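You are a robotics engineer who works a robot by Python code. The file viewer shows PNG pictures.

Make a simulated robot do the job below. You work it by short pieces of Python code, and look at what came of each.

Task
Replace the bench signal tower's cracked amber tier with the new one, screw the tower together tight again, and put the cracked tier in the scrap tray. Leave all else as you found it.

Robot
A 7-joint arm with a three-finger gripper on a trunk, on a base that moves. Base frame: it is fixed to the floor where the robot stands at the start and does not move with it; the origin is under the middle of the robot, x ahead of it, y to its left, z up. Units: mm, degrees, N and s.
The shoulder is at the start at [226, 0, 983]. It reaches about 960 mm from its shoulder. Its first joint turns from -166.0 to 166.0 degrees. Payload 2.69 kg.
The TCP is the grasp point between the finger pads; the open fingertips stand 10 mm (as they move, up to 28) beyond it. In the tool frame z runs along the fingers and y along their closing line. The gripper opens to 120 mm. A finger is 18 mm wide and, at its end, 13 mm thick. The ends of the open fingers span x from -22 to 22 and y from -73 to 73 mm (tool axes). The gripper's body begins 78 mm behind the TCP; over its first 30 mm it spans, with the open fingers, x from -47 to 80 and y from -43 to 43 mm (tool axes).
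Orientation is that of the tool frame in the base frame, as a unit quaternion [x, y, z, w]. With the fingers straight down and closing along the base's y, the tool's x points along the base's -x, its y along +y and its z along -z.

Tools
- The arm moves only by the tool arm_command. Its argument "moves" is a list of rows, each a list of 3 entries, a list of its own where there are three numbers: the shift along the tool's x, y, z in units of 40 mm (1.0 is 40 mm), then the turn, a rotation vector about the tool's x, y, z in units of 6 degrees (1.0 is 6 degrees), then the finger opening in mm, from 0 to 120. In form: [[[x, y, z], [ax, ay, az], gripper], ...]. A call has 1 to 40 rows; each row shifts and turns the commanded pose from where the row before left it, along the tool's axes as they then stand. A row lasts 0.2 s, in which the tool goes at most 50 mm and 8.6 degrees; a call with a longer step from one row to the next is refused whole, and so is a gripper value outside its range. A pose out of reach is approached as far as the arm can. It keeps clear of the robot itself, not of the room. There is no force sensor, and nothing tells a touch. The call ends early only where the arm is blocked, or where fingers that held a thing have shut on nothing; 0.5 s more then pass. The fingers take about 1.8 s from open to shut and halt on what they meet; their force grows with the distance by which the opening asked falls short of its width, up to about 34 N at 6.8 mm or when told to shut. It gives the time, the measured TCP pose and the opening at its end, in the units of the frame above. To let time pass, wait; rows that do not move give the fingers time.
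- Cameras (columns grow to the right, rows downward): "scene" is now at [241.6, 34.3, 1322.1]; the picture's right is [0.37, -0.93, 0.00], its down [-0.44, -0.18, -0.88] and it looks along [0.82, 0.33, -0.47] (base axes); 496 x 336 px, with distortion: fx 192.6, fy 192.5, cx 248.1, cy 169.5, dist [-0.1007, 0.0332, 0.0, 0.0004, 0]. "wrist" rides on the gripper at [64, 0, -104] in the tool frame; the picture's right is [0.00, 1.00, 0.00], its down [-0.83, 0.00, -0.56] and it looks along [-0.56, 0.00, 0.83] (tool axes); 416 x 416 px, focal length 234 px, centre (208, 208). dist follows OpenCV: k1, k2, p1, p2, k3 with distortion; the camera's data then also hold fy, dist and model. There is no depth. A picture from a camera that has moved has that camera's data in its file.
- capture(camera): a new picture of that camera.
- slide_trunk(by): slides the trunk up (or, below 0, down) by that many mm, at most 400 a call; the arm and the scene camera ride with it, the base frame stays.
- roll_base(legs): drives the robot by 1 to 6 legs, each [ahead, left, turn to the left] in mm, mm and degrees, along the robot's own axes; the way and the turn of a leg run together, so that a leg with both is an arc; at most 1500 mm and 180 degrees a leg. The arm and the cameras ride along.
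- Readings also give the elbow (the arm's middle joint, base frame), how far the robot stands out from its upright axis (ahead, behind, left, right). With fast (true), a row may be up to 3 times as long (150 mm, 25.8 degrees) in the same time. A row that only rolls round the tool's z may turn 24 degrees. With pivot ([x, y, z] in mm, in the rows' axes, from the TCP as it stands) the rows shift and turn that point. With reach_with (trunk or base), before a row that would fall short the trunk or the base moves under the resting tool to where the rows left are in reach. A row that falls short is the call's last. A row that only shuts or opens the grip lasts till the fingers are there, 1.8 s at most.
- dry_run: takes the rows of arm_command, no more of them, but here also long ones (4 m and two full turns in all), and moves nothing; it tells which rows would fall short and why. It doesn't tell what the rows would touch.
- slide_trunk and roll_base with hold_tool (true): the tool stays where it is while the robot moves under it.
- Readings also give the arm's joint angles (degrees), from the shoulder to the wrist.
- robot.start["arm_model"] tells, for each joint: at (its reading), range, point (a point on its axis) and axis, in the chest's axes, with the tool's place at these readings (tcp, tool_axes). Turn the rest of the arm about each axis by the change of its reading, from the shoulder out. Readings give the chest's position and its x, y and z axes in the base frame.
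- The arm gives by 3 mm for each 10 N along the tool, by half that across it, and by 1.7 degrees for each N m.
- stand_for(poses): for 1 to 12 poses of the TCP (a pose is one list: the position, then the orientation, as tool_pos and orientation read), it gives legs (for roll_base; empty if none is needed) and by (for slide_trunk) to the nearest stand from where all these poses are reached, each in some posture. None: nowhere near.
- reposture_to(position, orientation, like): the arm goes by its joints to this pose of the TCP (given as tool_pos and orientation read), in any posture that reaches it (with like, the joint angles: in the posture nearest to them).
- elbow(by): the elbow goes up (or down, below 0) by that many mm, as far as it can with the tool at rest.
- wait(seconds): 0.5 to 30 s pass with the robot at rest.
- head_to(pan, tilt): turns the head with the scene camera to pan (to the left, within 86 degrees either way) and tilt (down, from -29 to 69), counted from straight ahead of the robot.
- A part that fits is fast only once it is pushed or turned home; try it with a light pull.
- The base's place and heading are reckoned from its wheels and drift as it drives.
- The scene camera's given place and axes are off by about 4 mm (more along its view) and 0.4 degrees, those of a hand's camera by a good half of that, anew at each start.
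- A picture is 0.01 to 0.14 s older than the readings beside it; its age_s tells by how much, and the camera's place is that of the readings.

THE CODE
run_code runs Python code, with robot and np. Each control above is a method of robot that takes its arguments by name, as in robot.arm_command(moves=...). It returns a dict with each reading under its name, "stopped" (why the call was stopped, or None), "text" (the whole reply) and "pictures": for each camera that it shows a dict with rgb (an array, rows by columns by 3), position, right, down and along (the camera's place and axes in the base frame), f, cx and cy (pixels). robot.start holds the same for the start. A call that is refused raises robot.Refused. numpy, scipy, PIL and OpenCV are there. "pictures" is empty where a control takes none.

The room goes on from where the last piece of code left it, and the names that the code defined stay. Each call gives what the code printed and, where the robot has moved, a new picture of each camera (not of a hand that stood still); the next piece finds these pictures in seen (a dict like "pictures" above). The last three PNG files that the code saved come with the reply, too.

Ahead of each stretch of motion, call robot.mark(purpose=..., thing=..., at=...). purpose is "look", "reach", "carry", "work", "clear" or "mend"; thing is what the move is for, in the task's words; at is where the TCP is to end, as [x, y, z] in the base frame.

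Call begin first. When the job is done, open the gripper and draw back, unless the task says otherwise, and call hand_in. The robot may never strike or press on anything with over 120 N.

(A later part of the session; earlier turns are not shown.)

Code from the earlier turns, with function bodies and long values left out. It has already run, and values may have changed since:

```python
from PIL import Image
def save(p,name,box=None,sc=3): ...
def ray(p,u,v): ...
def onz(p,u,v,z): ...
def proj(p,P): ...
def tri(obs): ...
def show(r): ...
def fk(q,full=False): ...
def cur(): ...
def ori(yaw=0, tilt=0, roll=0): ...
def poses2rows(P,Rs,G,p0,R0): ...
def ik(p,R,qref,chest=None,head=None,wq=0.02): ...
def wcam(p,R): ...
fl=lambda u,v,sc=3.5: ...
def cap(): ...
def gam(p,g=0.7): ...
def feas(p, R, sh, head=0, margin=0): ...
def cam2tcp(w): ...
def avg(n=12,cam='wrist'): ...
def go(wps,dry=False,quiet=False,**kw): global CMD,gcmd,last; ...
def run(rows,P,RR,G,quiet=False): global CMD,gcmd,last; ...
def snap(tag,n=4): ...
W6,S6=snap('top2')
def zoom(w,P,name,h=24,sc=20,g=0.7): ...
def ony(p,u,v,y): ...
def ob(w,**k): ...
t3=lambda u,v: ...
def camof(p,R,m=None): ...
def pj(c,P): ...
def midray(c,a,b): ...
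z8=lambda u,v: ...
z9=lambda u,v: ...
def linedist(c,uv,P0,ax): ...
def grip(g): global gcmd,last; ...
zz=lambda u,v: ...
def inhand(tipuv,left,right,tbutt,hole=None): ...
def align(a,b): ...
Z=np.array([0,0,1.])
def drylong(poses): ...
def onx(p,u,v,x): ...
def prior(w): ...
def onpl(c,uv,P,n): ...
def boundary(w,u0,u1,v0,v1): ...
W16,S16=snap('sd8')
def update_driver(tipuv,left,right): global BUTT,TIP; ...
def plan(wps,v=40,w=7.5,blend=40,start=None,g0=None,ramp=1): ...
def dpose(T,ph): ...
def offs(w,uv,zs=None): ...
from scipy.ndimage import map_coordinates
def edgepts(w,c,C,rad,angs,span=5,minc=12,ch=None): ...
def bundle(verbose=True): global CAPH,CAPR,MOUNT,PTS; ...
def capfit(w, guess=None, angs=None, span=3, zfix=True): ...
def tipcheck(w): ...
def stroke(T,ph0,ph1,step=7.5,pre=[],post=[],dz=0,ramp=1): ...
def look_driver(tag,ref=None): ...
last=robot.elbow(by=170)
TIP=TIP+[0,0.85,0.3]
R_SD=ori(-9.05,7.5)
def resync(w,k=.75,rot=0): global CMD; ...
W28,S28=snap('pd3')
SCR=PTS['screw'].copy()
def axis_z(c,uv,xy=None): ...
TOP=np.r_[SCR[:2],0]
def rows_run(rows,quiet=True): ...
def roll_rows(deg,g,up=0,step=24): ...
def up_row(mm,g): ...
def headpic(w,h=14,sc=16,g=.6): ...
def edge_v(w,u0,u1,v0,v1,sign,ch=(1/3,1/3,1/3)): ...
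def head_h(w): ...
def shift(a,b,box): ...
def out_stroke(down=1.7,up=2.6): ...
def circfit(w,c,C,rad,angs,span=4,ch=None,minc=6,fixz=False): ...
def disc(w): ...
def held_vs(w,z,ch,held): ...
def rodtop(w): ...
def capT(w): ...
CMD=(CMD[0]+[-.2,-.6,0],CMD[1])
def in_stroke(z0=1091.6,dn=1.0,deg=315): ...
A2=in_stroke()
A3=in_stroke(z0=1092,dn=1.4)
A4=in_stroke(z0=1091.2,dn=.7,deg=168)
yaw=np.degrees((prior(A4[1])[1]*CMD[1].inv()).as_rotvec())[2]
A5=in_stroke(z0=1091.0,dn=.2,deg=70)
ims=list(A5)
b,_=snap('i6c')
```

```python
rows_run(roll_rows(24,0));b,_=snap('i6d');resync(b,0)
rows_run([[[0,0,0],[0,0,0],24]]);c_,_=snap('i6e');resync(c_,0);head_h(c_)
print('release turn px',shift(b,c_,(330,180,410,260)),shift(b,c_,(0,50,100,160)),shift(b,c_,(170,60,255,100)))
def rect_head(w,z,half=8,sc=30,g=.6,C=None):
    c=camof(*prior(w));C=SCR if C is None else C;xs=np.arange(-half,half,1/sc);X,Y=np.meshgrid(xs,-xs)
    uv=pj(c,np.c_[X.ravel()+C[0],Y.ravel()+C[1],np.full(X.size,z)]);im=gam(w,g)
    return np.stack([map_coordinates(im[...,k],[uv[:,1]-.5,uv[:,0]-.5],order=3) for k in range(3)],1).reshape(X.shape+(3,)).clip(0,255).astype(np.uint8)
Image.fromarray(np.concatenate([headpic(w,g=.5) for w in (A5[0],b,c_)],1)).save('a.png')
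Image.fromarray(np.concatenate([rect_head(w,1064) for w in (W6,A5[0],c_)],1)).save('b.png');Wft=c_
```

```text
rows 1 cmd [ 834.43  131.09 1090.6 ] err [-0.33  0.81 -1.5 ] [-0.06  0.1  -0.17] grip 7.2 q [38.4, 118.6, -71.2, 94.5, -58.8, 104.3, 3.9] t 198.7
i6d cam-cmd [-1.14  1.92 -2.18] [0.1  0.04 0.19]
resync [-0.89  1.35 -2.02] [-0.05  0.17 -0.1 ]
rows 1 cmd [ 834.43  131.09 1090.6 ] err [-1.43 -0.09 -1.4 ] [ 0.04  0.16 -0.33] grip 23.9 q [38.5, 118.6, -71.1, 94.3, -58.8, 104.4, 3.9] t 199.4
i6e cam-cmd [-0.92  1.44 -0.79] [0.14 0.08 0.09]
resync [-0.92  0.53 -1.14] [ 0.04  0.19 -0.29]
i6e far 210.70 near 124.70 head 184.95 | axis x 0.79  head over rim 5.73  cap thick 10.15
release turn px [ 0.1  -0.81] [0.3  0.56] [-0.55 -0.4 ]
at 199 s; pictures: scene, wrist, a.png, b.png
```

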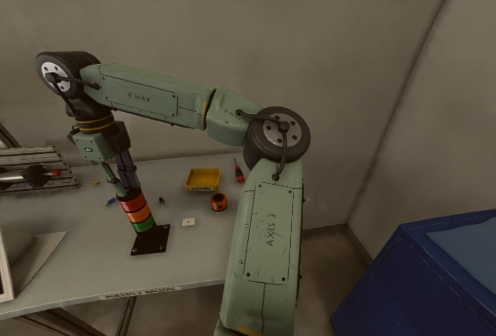

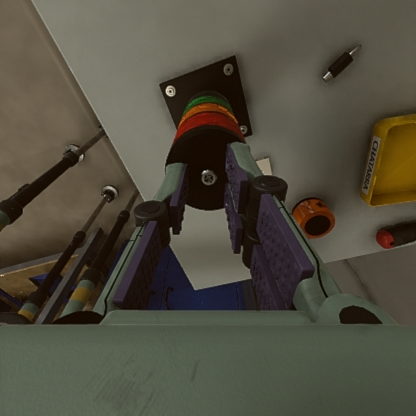

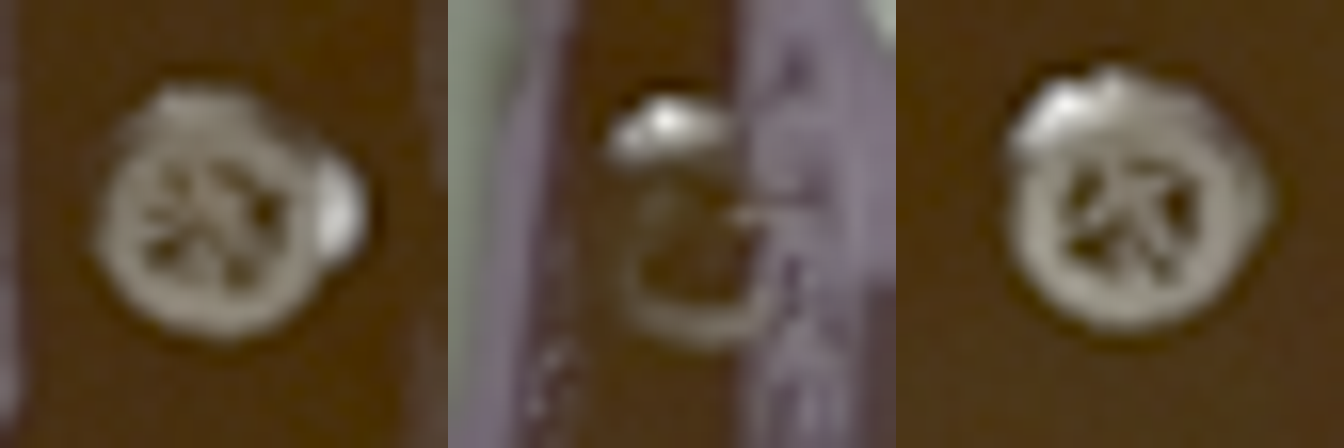

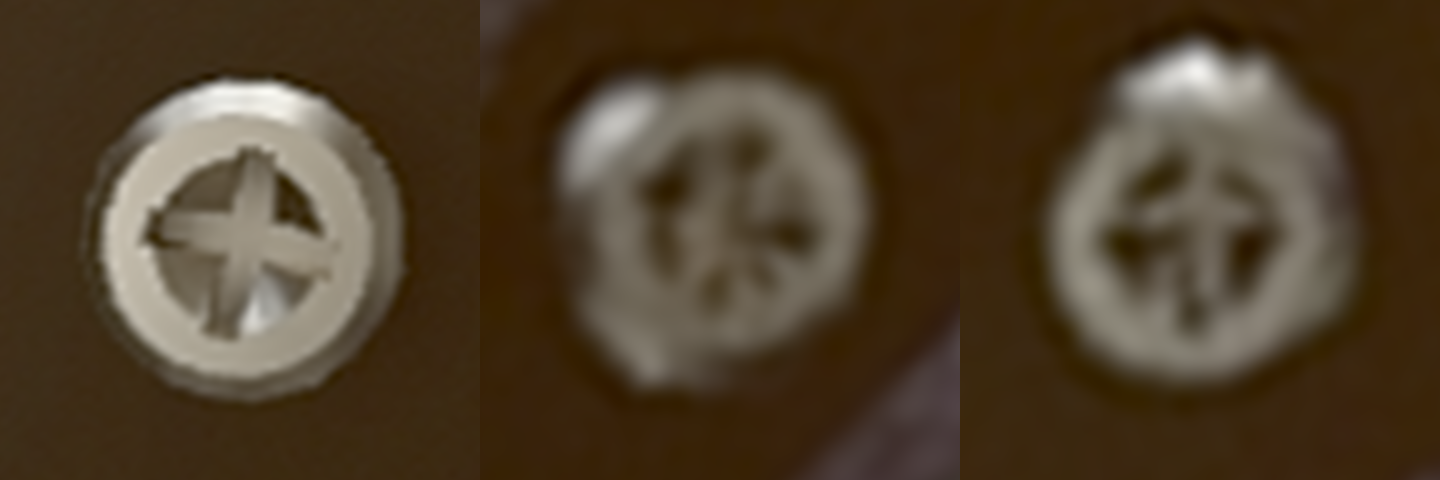

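```python
def nudge(deg,tag):
    global Wft
    rows_run([[[0,0,0],[0,0,0],0]]+roll_rows(deg,0));b,_=snap(tag+'a');resync(b,0)
    rows_run([[[0,0,0],[0,0,0],22]]);c_,_=snap(tag+'b');resync(c_,0);head_h(c_)
    print('release turn px',shift(b,c_,(330,60,410,260)),shift(b,c_,(0,50,100,260)),shift(b,c_,(170,55,255,100)))
    Image.fromarray(np.concatenate([headpic(w,g=.5) for w in (Wft,b,c_)],1)).save('a.png')
    Image.fromarray(np.concatenate([rect_head(w,1064) for w in (W6,Wft,c_)],1)).save('b.png');Wft=c_
nudge(60,'n1')
```

```text
rows 4 cmd [ 834.43  131.09 1090.6 ] err [-0.33  1.91 -2.  ] [ 0.23  0.23 -0.08] grip 7.6 q [38.6, 119.0, -71.4, 94.3, -58.5, 103.8, 63.6] t 201.4
n1a cam-cmd [ 0.74  0.78 -2.08] [0.22 0.02 0.19]
resync [ 0.14  1.4  -1.74] [ 0.24  0.15 -0.1 ]
rows 1 cmd [ 834.43  131.09 1090.6 ] err [ 0.17  0.21 -0.7 ] [ 0.11  0.   -0.43] grip 22.2 q [38.8, 119.1, -71.3, 94.4, -58.4, 103.8, 63.8] t 202.2
n1b cam-cmd [-0.82  1.35 -1.53] [ 0.25 -0.11 -0.19]
resync [-0.4   0.74 -0.88] [ 0.18  0.02 -0.39]
n1b far 212.70 near 124.20 head 185.20 | axis x -1.13  head over rim 2.75  cap thick 18.68
release turn px [ 0.87 -1.22] [0.01 0.3 ] [-0.39 -0.51]
at 202 s; pictures: scene, wrist, a.png, b.png
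```

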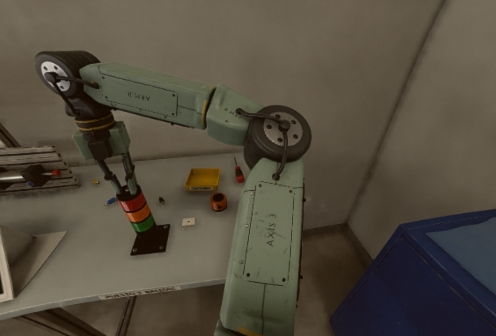

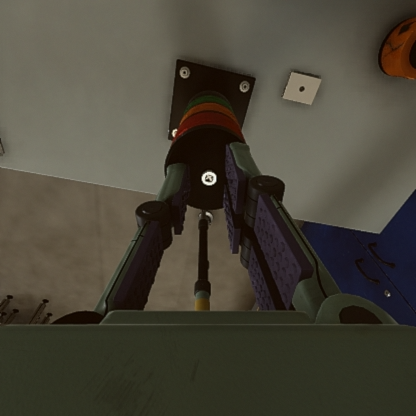

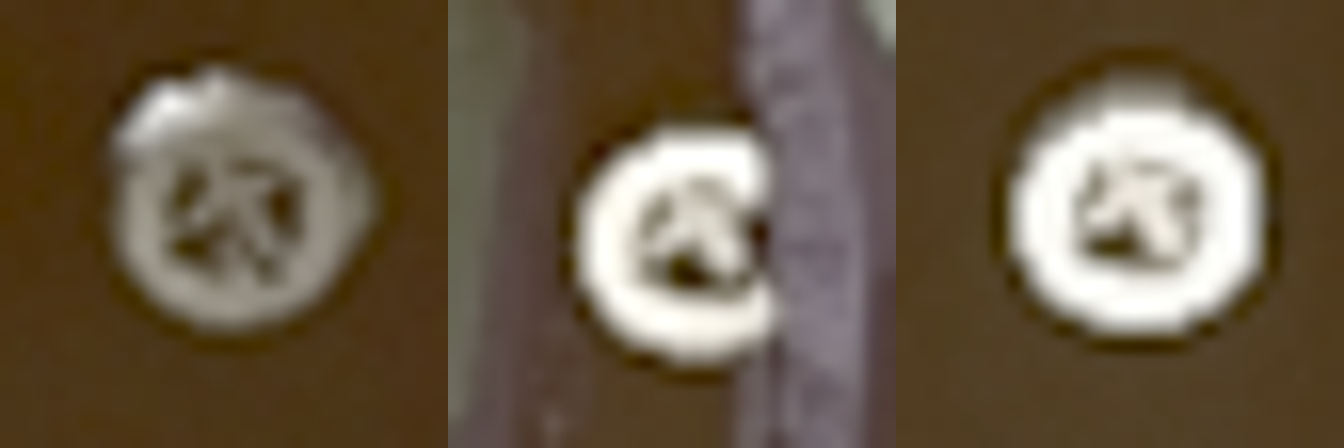

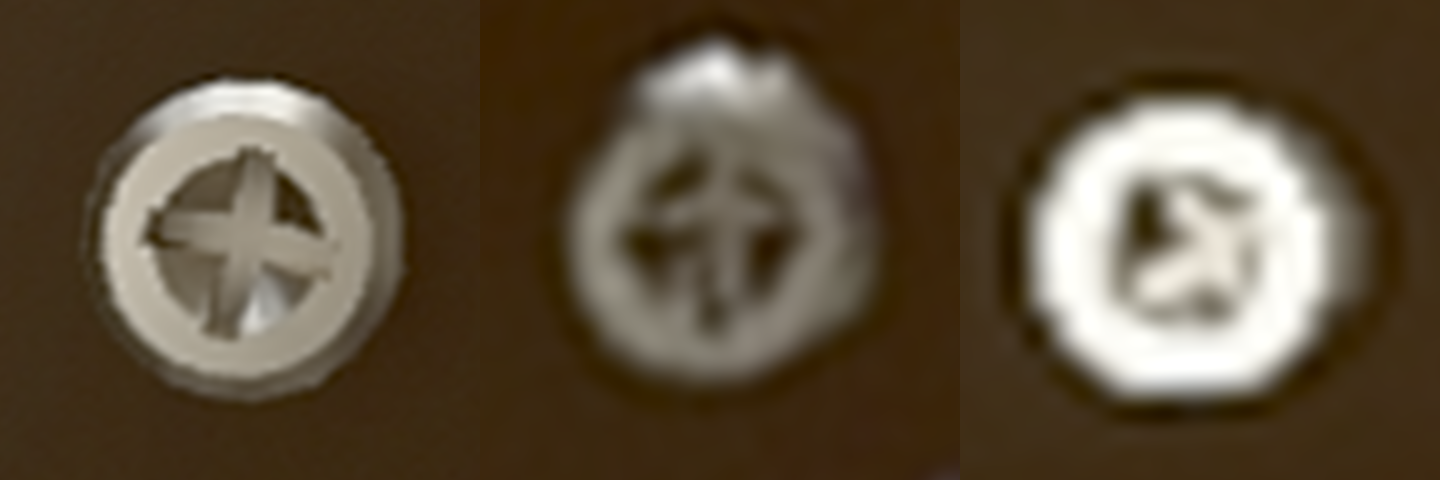

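```python
nudge(75,'n2')
```

```text
rows 5 cmd [ 834.43  131.09 1090.6 ] err [ 1.37 -0.09 -3.2 ] [ 0.39 -0.44  0.1 ] grip 8.0 q [38.7, 118.1, -70.6, 94.7, -59.6, 104.3, 138.8] t 204.3
n2a cam-cmd [ 1.07  1.09 -1.85] [ 0.26 -0.42  0.4 ]
resync [ 1.12  0.12 -2.28] [ 0.31 -0.42  0.06]
rows 1 cmd [ 834.43  131.09 1090.6 ] err [ 0.57 -1.09 -1.  ] [-0.07 -0.09 -0.15] grip 21.2 q [38.4, 118.0, -70.5, 94.6, -59.7, 104.9, 139.1] t 205.1
n2b cam-cmd [ 0.07  0.19 -0.71] [-0.17 -0.1   0.13]
resync [ 0.18 -0.51 -1.03] [-0.11 -0.15 -0.09]
n2b far 211.90 near 127.10 head 186.80 | axis x -0.32  head over rim 6.24  cap thick 8.82
release turn px [-2.42  0.42] [0.   0.02] [-2.28  1.17]
at 205 s; pictures: scene, wrist, a.png, b.png
```

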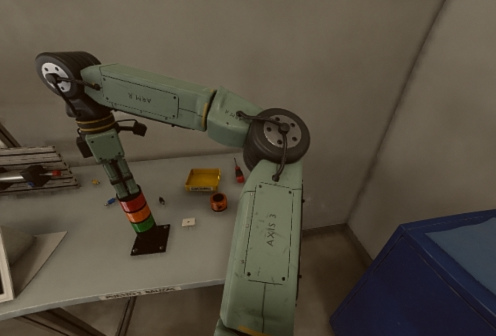

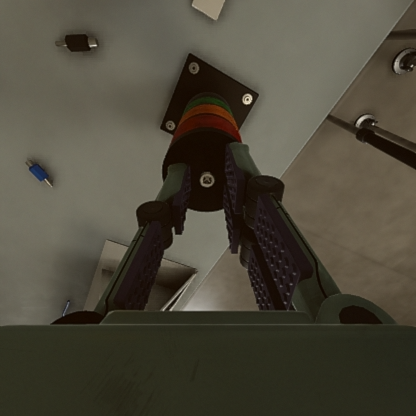

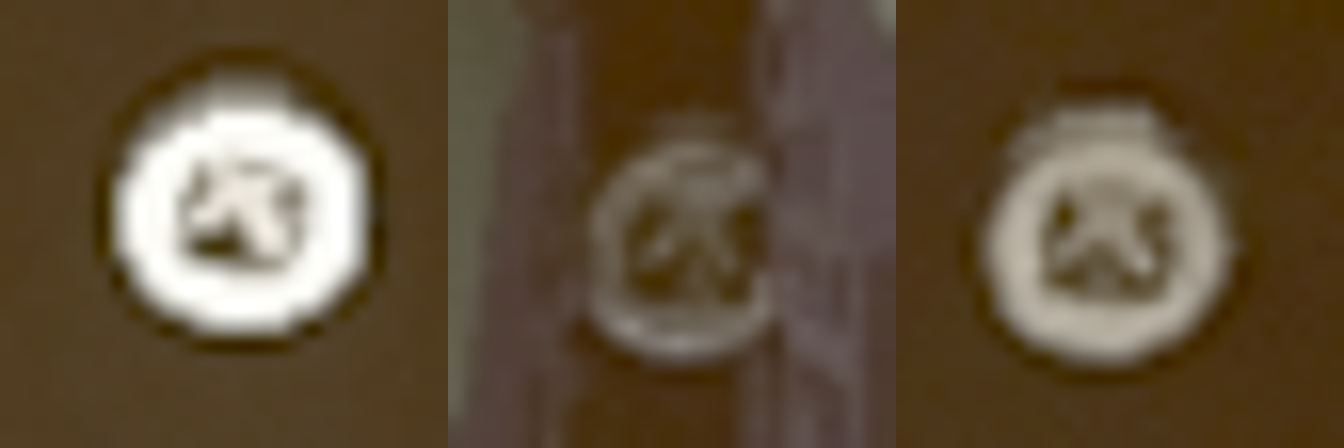

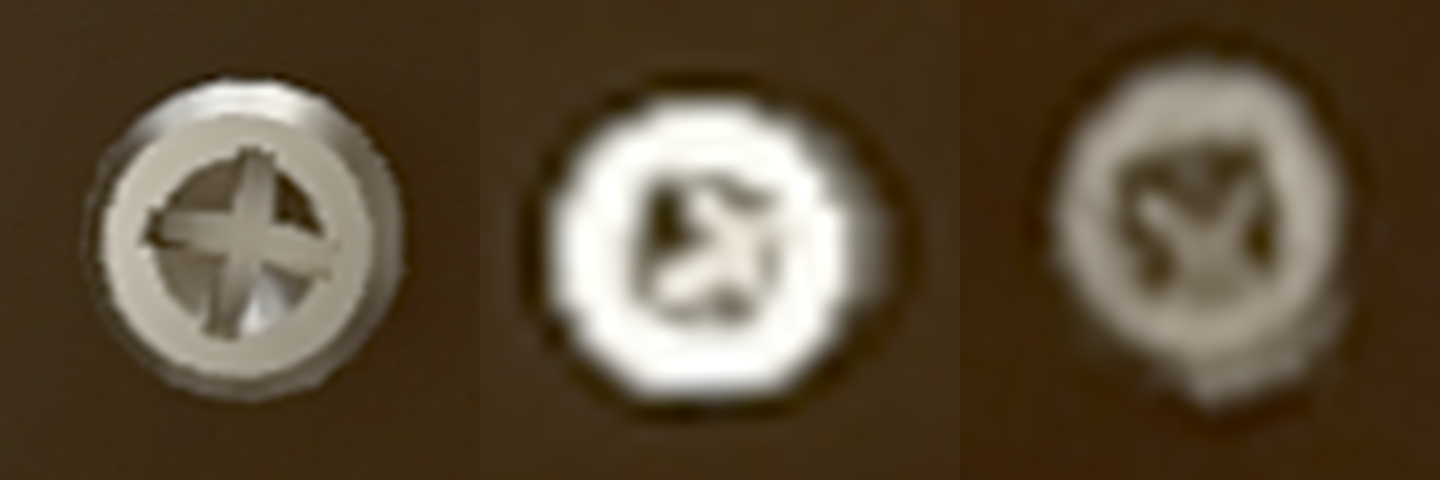

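```python
rows_run(roll_rows(-288,17));Wft,_=snap('n3');head_h(Wft)
nudge(70,'n3')
```

```text
rows 12 cmd [ 834.43  131.09 1090.6 ] err [ 0.37 -0.69 -1.3 ] [0.11 0.03 0.08] grip 17.5 q [35.5, 111.3, -65.2, 94.6, -65.0, 111.0, -145.5] t 208.0
n3 cam-cmd [ 0.26  1.25 -1.61] [0.04 0.04 0.29]
n3 far 212.20 near 127.25 head 186.05 | axis x -0.12  head over rim 4.95  cap thick 8.40
rows 4 cmd [ 834.43  131.09 1090.6 ] err [-1.73 -1.09 -1.9 ] [-0.18 -0.18  0.25] grip 8.0 q [38.8, 119.0, -71.3, 94.6, -58.7, 104.1, -79.7] t 209.9
n3a cam-cmd [-0.92 -0.49 -2.21] [-0.12 -0.01  0.48]
resync [-1.19 -0.79 -1.86] [-0.19 -0.1   0.24]
rows 1 cmd [ 834.43  131.09 1090.6 ] err [-1.23 -0.99 -1.3 ] [-0.04 -0.11 -0.  ] grip 21.6 q [38.8, 119.0, -71.2, 94.5, -58.6, 104.1, -79.5] t 210.6
n3b cam-cmd [-1.57  0.47 -0.79] [0.05 0.07 0.32]
resync [-1.27 -0.32 -0.89] [-0.03 -0.05  0.01]
n3b far 212.85 near 128.15 head 186.20 | axis x -1.25  head over rim 3.87  cap thick 9.80
release turn px [-0.83  0.16] [0.   0.45] [-0.58  1.09]
at 211 s; pictures: scene, wrist, a.png, b.png
```

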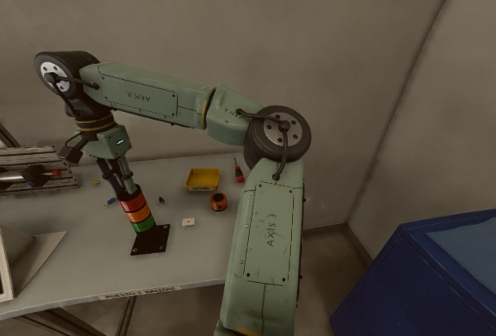

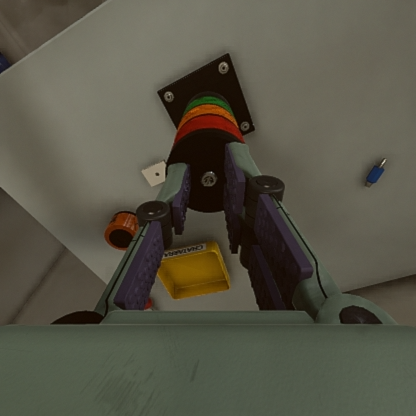

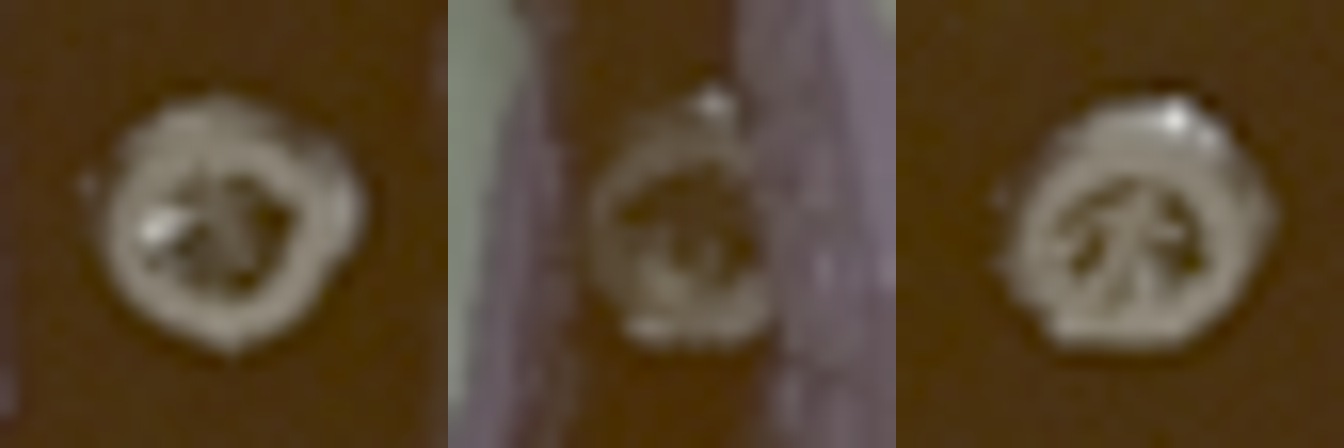

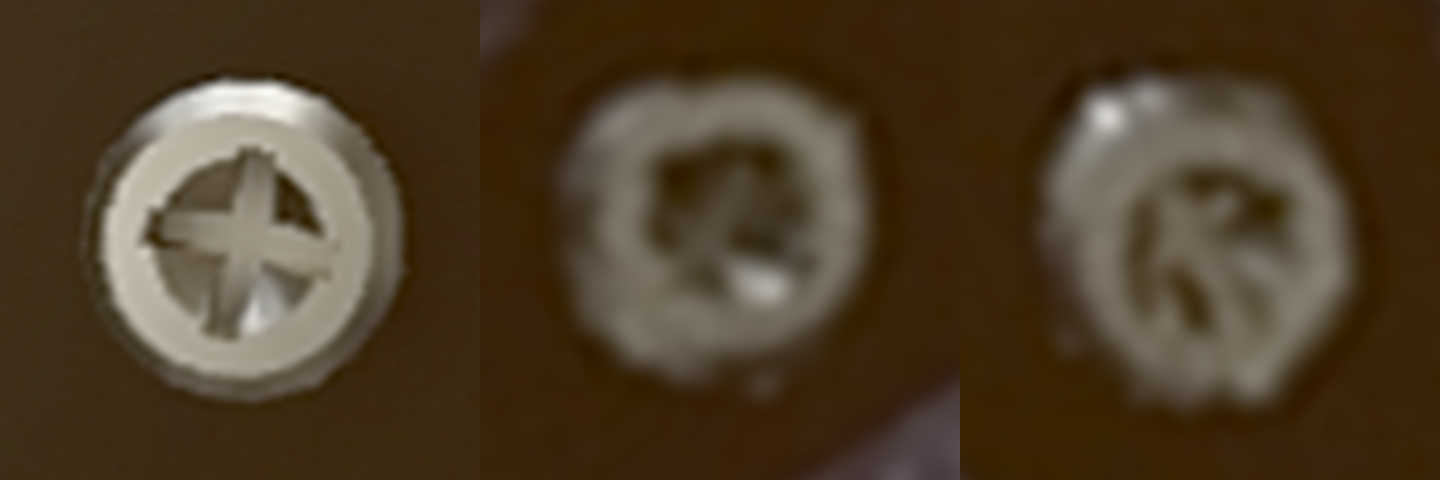

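```python
CMD=(CMD[0]+[-.4,-.1,-1.0],CMD[1])
P_SD=np.array([1037.0,-220.4,891.2])
robot.mark(purpose="reach",thing="screwdriver",at=P_SD.tolist())
go([(TOP+Z*1112,None,24,22),([950,-50,1080],ori(-20,3),40),(P_SD+[-8,3,65],R_SD,50),(P_SD-10*R_SD.apply([0,0,1]),R_SD,50,24)],v=42,blend=40)
W60,_=snap('sd10');resync(W60,.8)
c=camof(*prior(W60));c28=camof(*prior(W28))
save(np.concatenate([gam(w,.5)[80:315,130:290] for w in (W28,W60)],1),'a.png',sc=5)
```

```text
rows 15 cmd [1035.71 -220.19  901.11] err [-0.11  0.99 -1.61] [ 0.03  0.02 -0.14] grip 50.7 q [50.6, 96.1, -83.5, 62.0, -90.2, 91.5, -159.1] t 214.1
  elbow [651.4, -255.6, 1077.9] chest [295.8, 0.6, 1035.3]
sd10 cam-cmd [ 0.19  2.06 -3.64] [0.05 0.12 0.15]
resync [ 0.09  1.29 -2.23] [ 0.09 -0.02 -0.17]
at 214 s; pictures: scene, wrist, a.png
```

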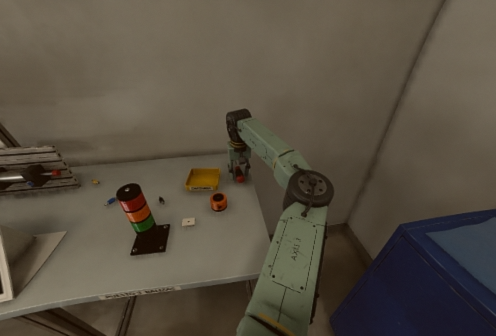

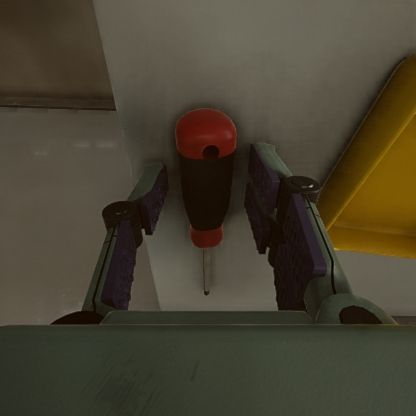

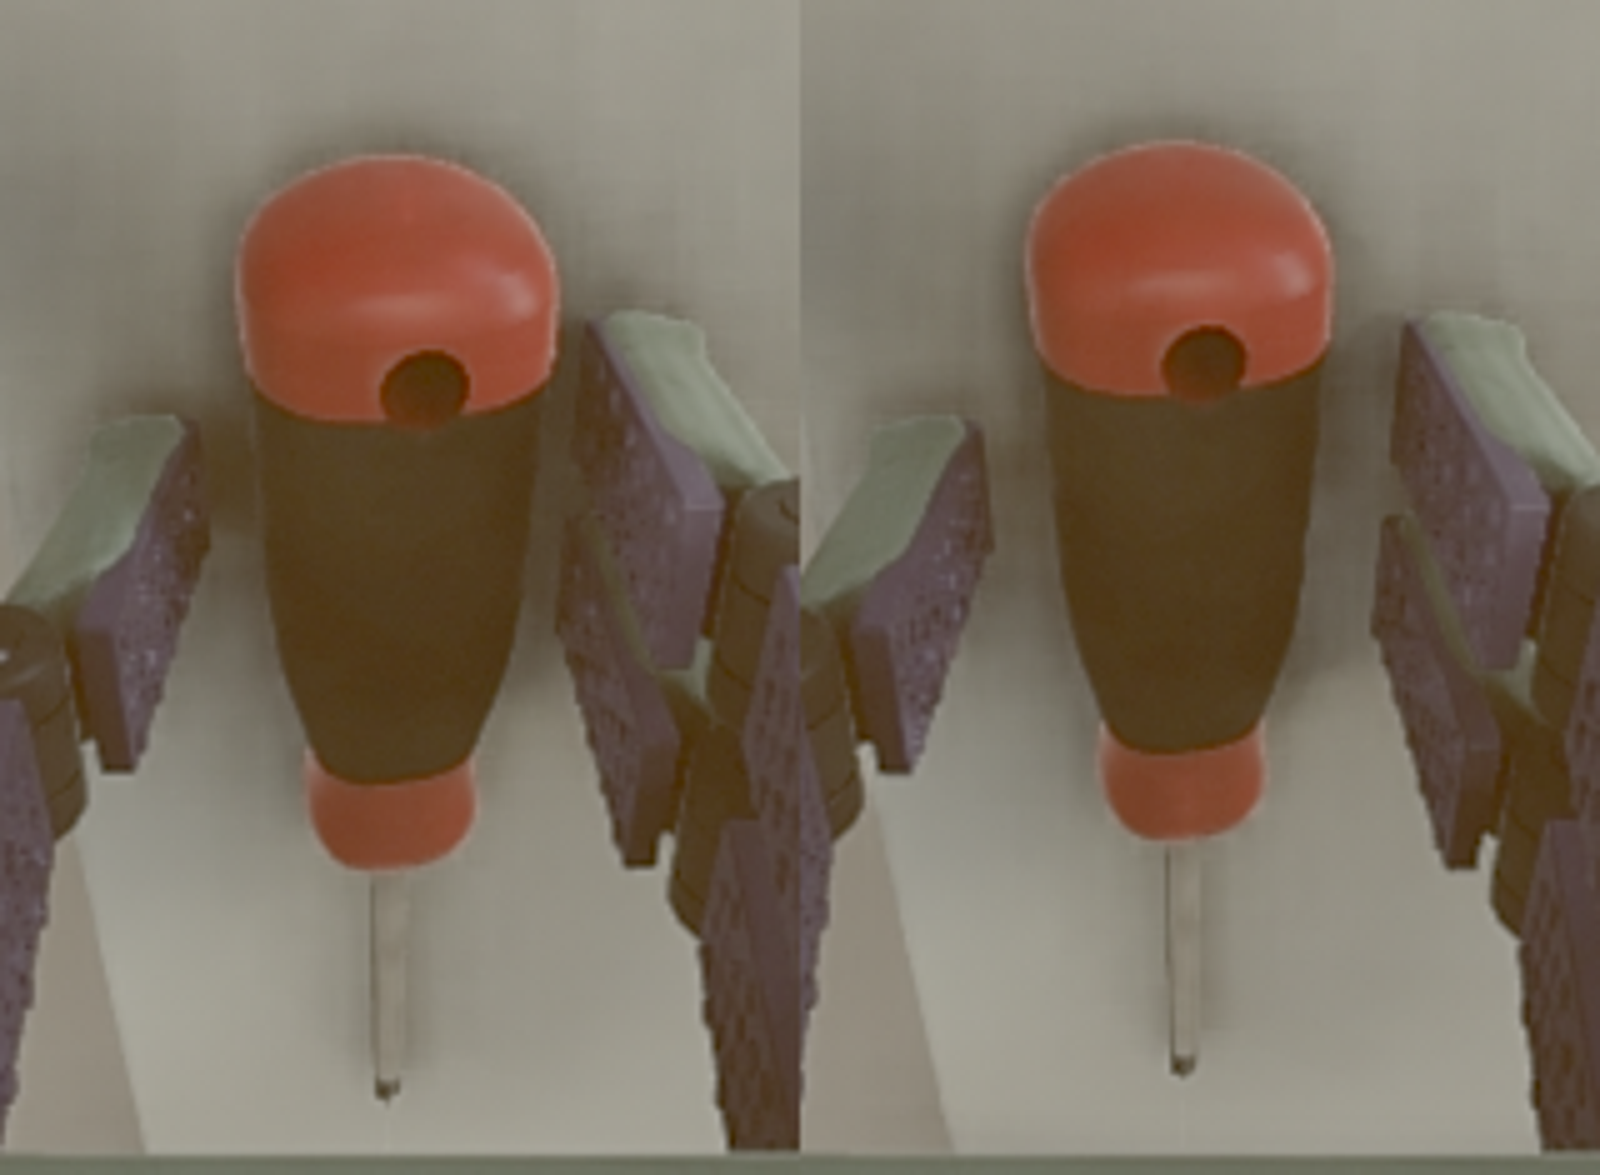

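```python
P_SD[2]=891.6
go([(P_SD,R_SD,42)],v=8)
W61,_=snap('sd11');resync(W61,0)
grip(0);W62,_=snap('sd12');resync(W62,0)
robot.mark(purpose="carry",thing="screwdriver",at=[843,116,1244])
go([(P_SD+12*Z,R_SD,0)],v=4)
W63,_=snap('sd13');resync(W63,0);print(shift(W62,W63,(180,110,238,170)),shift(W62,W63,(195,228,222,256)))
save(np.concatenate([gam(w,.5)[100:315,160:260] for w in (W16,W62,W63)],1),'a.png',sc=5)
```

```text
rows 1 cmd [1037.  -220.4  891.6] err [-0.1 -0.5 -0.7] [ 0.03  0.02 -0.14] grip 42.3 q [50.6, 95.5, -83.9, 61.9, -90.5, 90.9, -159.3] t 214.8
  elbow [651.2, -253.0, 1074.0] chest [295.8, 0.5, 1035.3]
sd11 cam-cmd [-0.11 -1.42 -2.03] [0.02 0.13 0.12]
resync [-0.15 -0.72 -0.93] [ 0.1   0.   -0.15]
grip 33.3 None err [-0.1 -0.3 -0.7] [ 0.03  0.02 -0.14] 215.8
sd12 cam-cmd [-0.08 -1.27 -1.91] [0.03 0.11 0.15]
resync [-0.14 -0.6  -0.89] [ 0.1   0.   -0.15]
rows 4 cmd [1037.  -220.4  903.6] err [-0.1 -2.   1.9] [ 0.04  0.14 -0.14] grip 33.3 q [50.2, 96.6, -83.4, 61.0, -89.9, 92.0, -159.7] t 216.9
  elbow [650.8, -253.7, 1084.5] chest [295.9, 0.5, 1035.2]
sd13 cam-cmd [0.09 1.02 1.23] [0.11 0.06 0.12]
resync [-0.08 -0.49  1.58] [ 0.07  0.12 -0.15]
[ 0.07 -0.1 ] [-0.12 -0.01]
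at 217 s; pictures: scene, wrist, a.png
```

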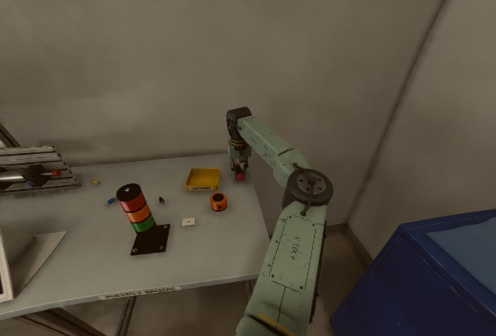

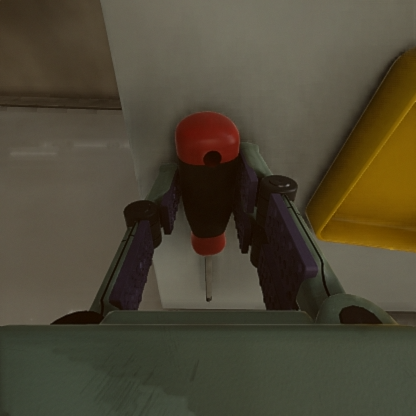

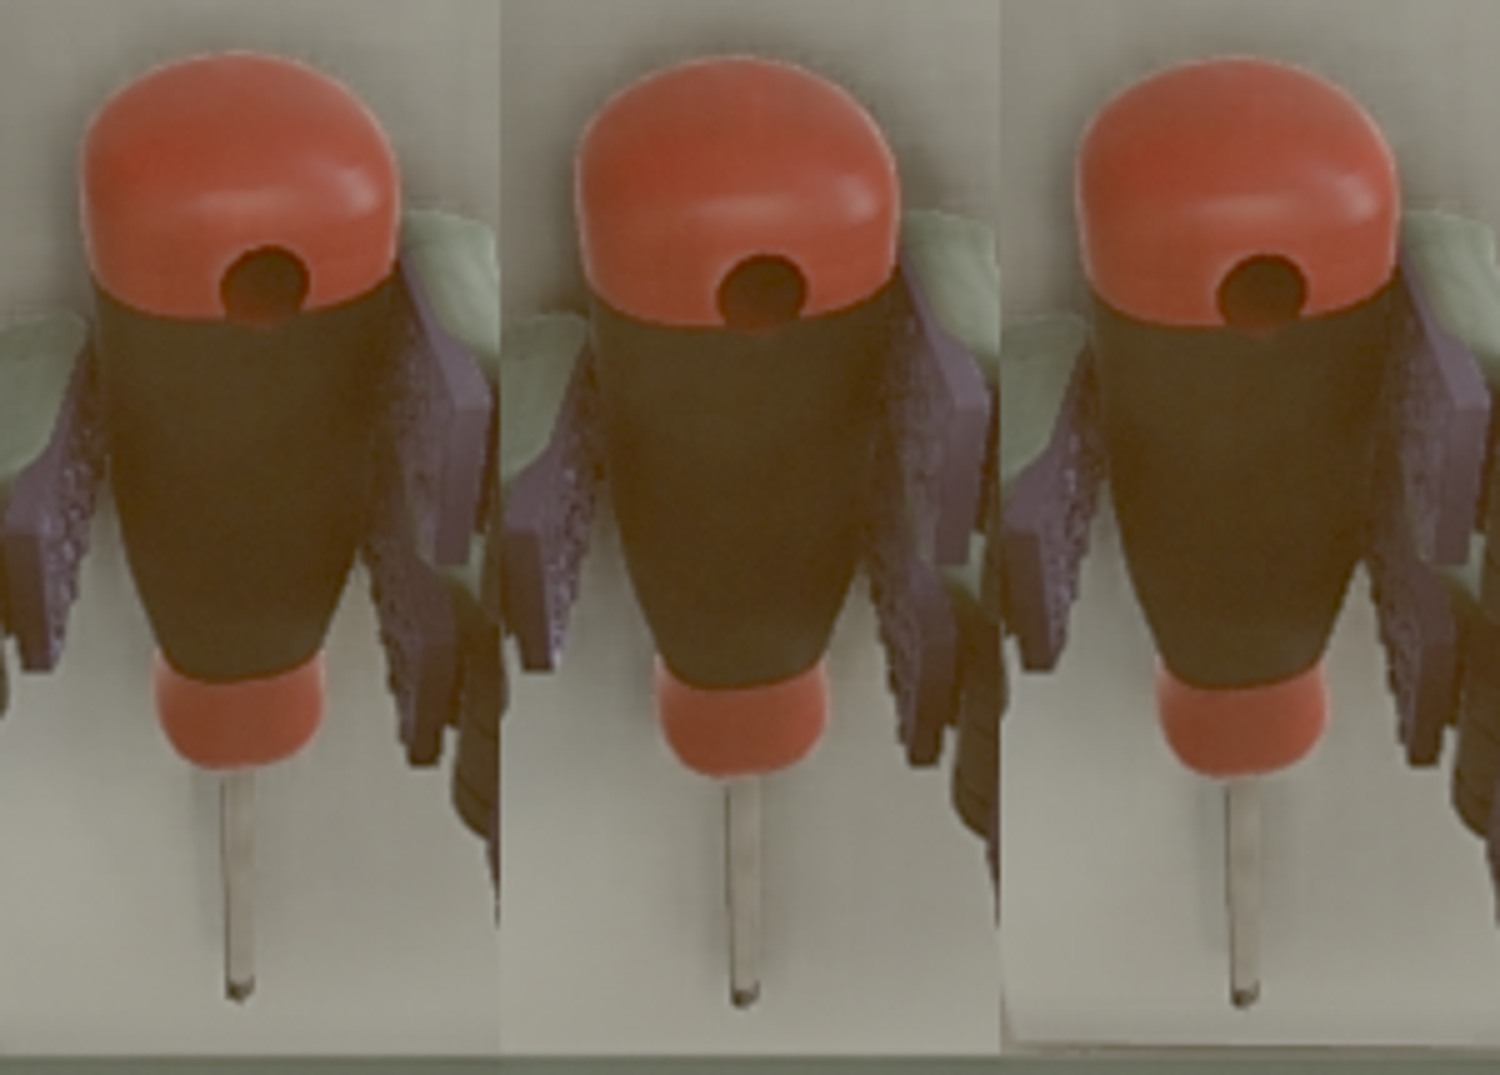

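```python
LEN=194.0;sh=shift(W16,W63,(201,288,216,305));print(sh)
update_driver((207.8+sh[0],300.1+sh[1]),(175.6,138),(240.0,138))
wps=[(P_SD+[-4,3,50],R_SD,0,20),([970,-130,1070],ori(-50,0,0),0),([870,40,1240],ori(118,45,180),0),(*dpose(SCR+14*Z,123),0)]
rows,P,RR,G=plan(wps,v=34,w=8,blend=50,ramp=2)
print(len(rows),np.array([(p+R.apply(TIP)).round() for p,R in zip(P,RR)])[-8:],robot.dry_run(moves=rows)['text'])
run(rows,P,RR,G)
W64=look_driver('t0',W63)
```

```text
[0.97 1.38]
BUTT [30.29  0.16 10.79] TIP [-160.17    1.94   47.64] alpha 79.05222972822233
22 [[ 942.  -76. 1075.]
 [ 921.  -44. 1083.]
 [ 902.  -11. 1084.]
 [ 886.   24. 1081.]
 [ 869.   59. 1078.]
 [ 852.   95. 1076.]
 [ 840.  119. 1077.]
 [ 834.  131. 1078.]] every row is in reach
rows 22 cmd [ 842.99  117.15 1244.25] err [-1.09 -1.55  1.15] [ 0.03  0.03 -0.08] grip 33.3 q [42.6, 102.9, -66.5, 69.6, -4.2, 96.9, -64.0] t 221.7
  elbow [674.2, -214.2, 1129.9] chest [295.7, 0.6, 1035.4]
t0 cam-cmd [ 0.93 -0.85  1.92] [ 0.25 -0.2   0.11]
tip-screw [-0.29 -2.48 15.79] cap seen [ 834.43  132.56 1059.42] tcp-cmd [-0.32 -0.98  1.8 ] [-0.01 -0.01 -0.05]
at 222 s; pictures: scene, wrist, a.png, b.png
```

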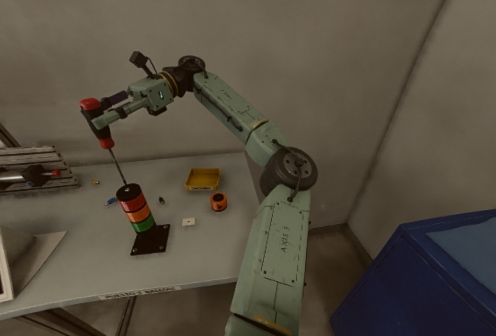

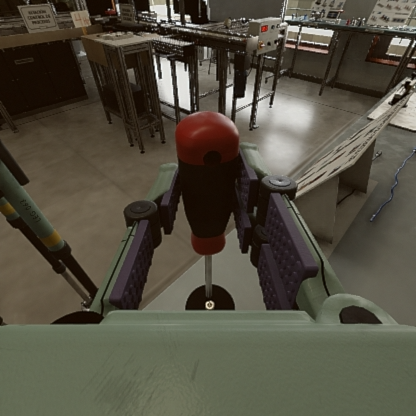

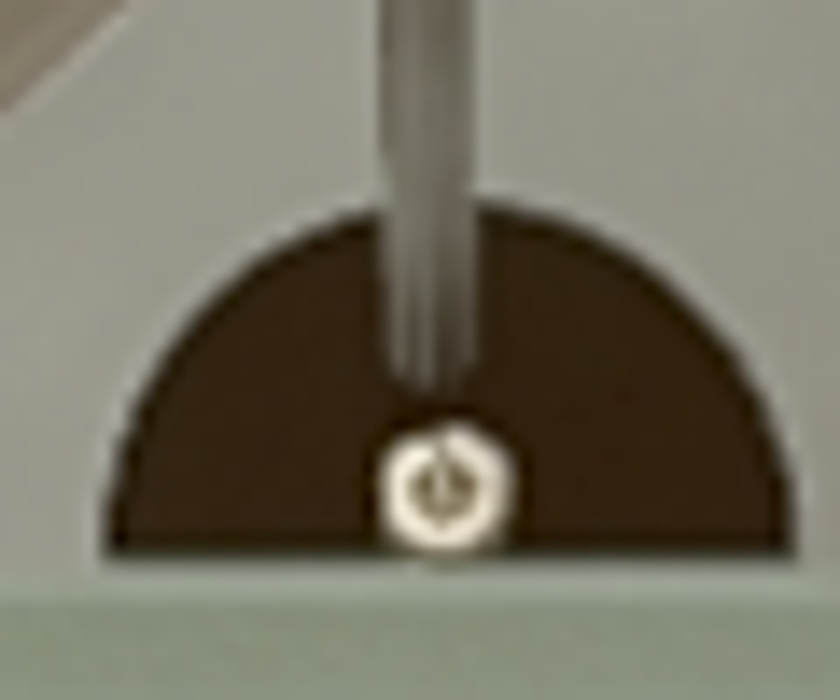

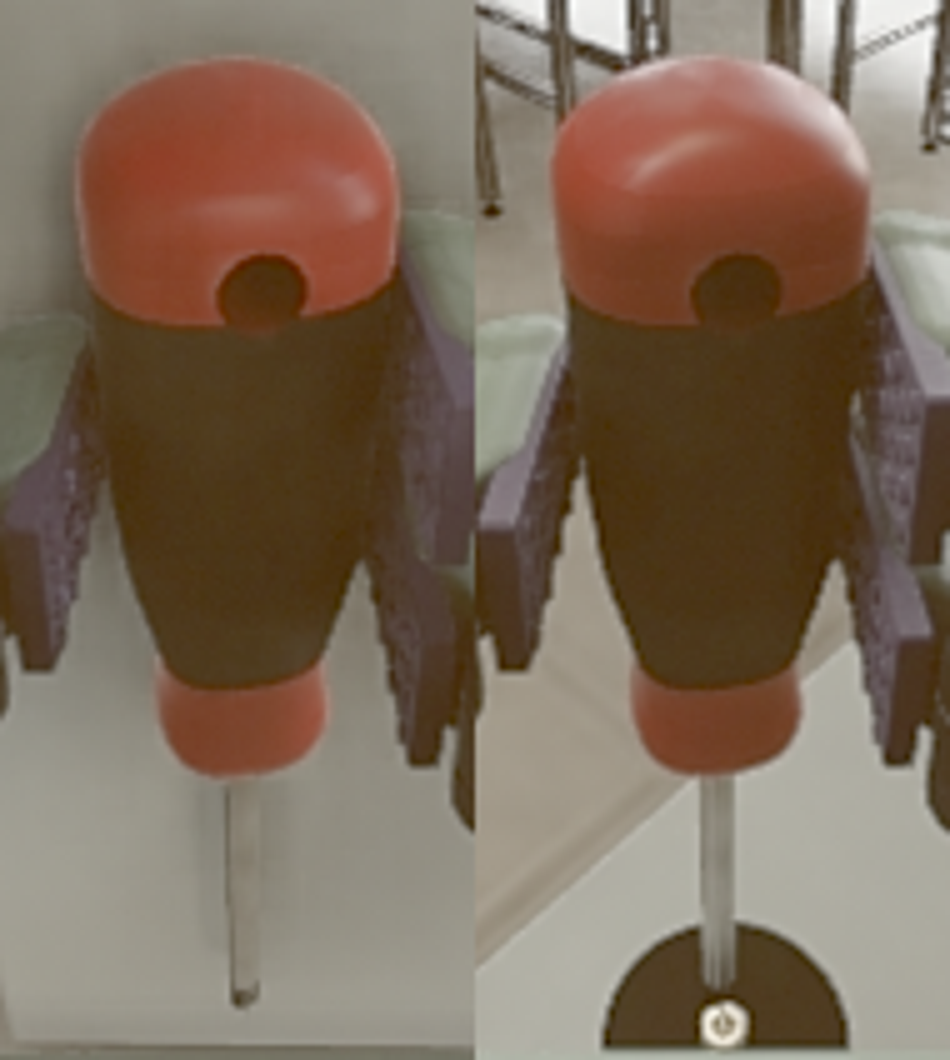

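```python
TC=offs(W64,(178+444/14,270+488/14))
CMD=(CMD[0]+(SCR-TC)*[.9,.9,.7],CMD[1])
robot.mark(purpose="reach",thing="screw of the signal tower",at=dpose(SCR,123)[0].tolist())
go([(*dpose(SCR+1.5*Z,123),0)],v=6)
W65=look_driver('t1',W64)
```

```text
screw seen [ 833.45  133.08 1063.93] tip [ 834.15  130.08 1079.73] tip-screw [ 0.7  -3.01 15.79] tip cmd [ 834.43  131.09 1077.93] => cmd for centre [ 833.74  134.09 1062.14]
rows 4 cmd [ 842.99  117.15 1231.75] err [1.01 2.05 0.25] [ 0.03  0.03 -0.08] grip 33.3 q [43.0, 101.4, -66.9, 71.4, -5.1, 95.9, -64.8] t 222.8
  elbow [673.5, -215.1, 1120.5] chest [295.8, 0.5, 1035.4]
t1 cam-cmd [-0.36  2.02  0.13] [ 0.26 -0.21  0.04]
tip-screw [-0.14  1.19  1.88] cap seen [ 834.61  132.12 1059.42] tcp-cmd [0.12 2.   0.36] [ 0.08  0.04 -0.05]
at 223 s; pictures: scene, wrist, a.png, b.png
```

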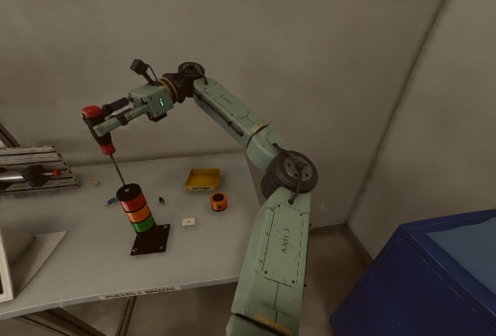

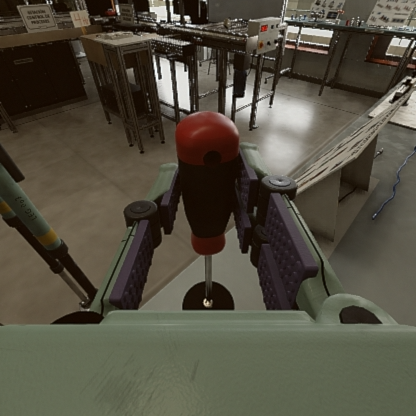

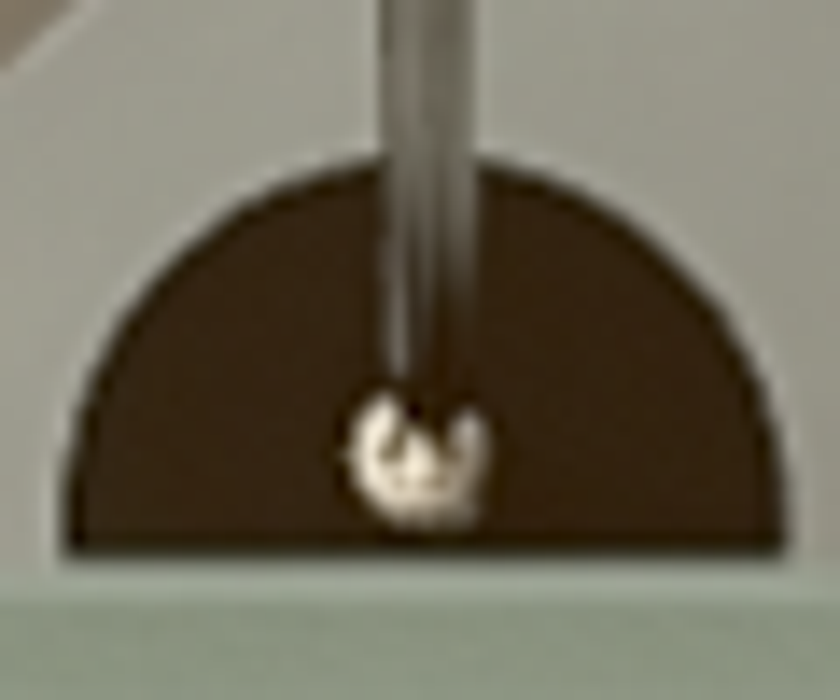

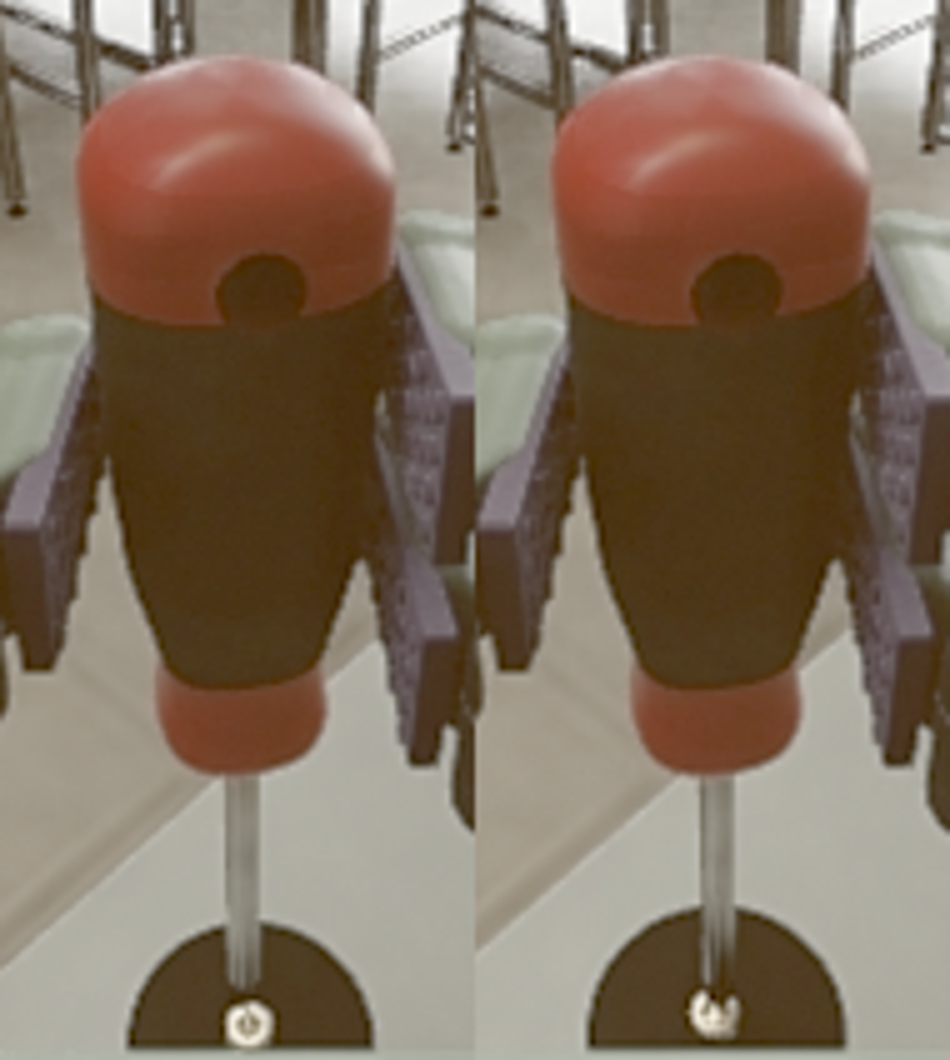

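```python
CMD=(CMD[0]+[0,1.4,0.2],CMD[1])
robot.mark(purpose="work",thing="screw of the signal tower",at=dpose(SCR-4*Z,70)[0].tolist())
stroke(SCR-4*Z,123,103,step=5,pre=[dpose(SCR-1*Z,123),dpose(SCR-4*Z,123)])
W66=look_driver('t2',W65)
def hole_slip(w,ref=None):
    ref=ref or W65;a=shift(ref,w,(201,148,224,163));b=shift(ref,w,(190,228,228,256));print('hole',a,'collar',b)
hole_slip(W66);print(last['elbow'])
```

```text
rows 7 cmd [ 837.7   115.06 1226.25] err [-0.5   0.04  2.35] [ 1.07 -0.03  0.47] grip 33.3 q [57.8, 101.1, -66.1, 89.9, -7.1, 73.2, -61.3] t 224.5
t2 cam-cmd [-0.27  0.55  3.74] [ 1.14 -0.22  0.52]
tip-screw [-0.48  2.14 -0.99] cap seen [ 834.6   132.21 1059.42] tcp-cmd [-0.17  0.31  2.7 ] [ 1.03 -0.    0.49]
hole [ 0.31 -0.93] collar [-0.09  0.73]
[610.5, -278.6, 1118.9]
at 225 s; pictures: scene, wrist, a.png, b.png
```

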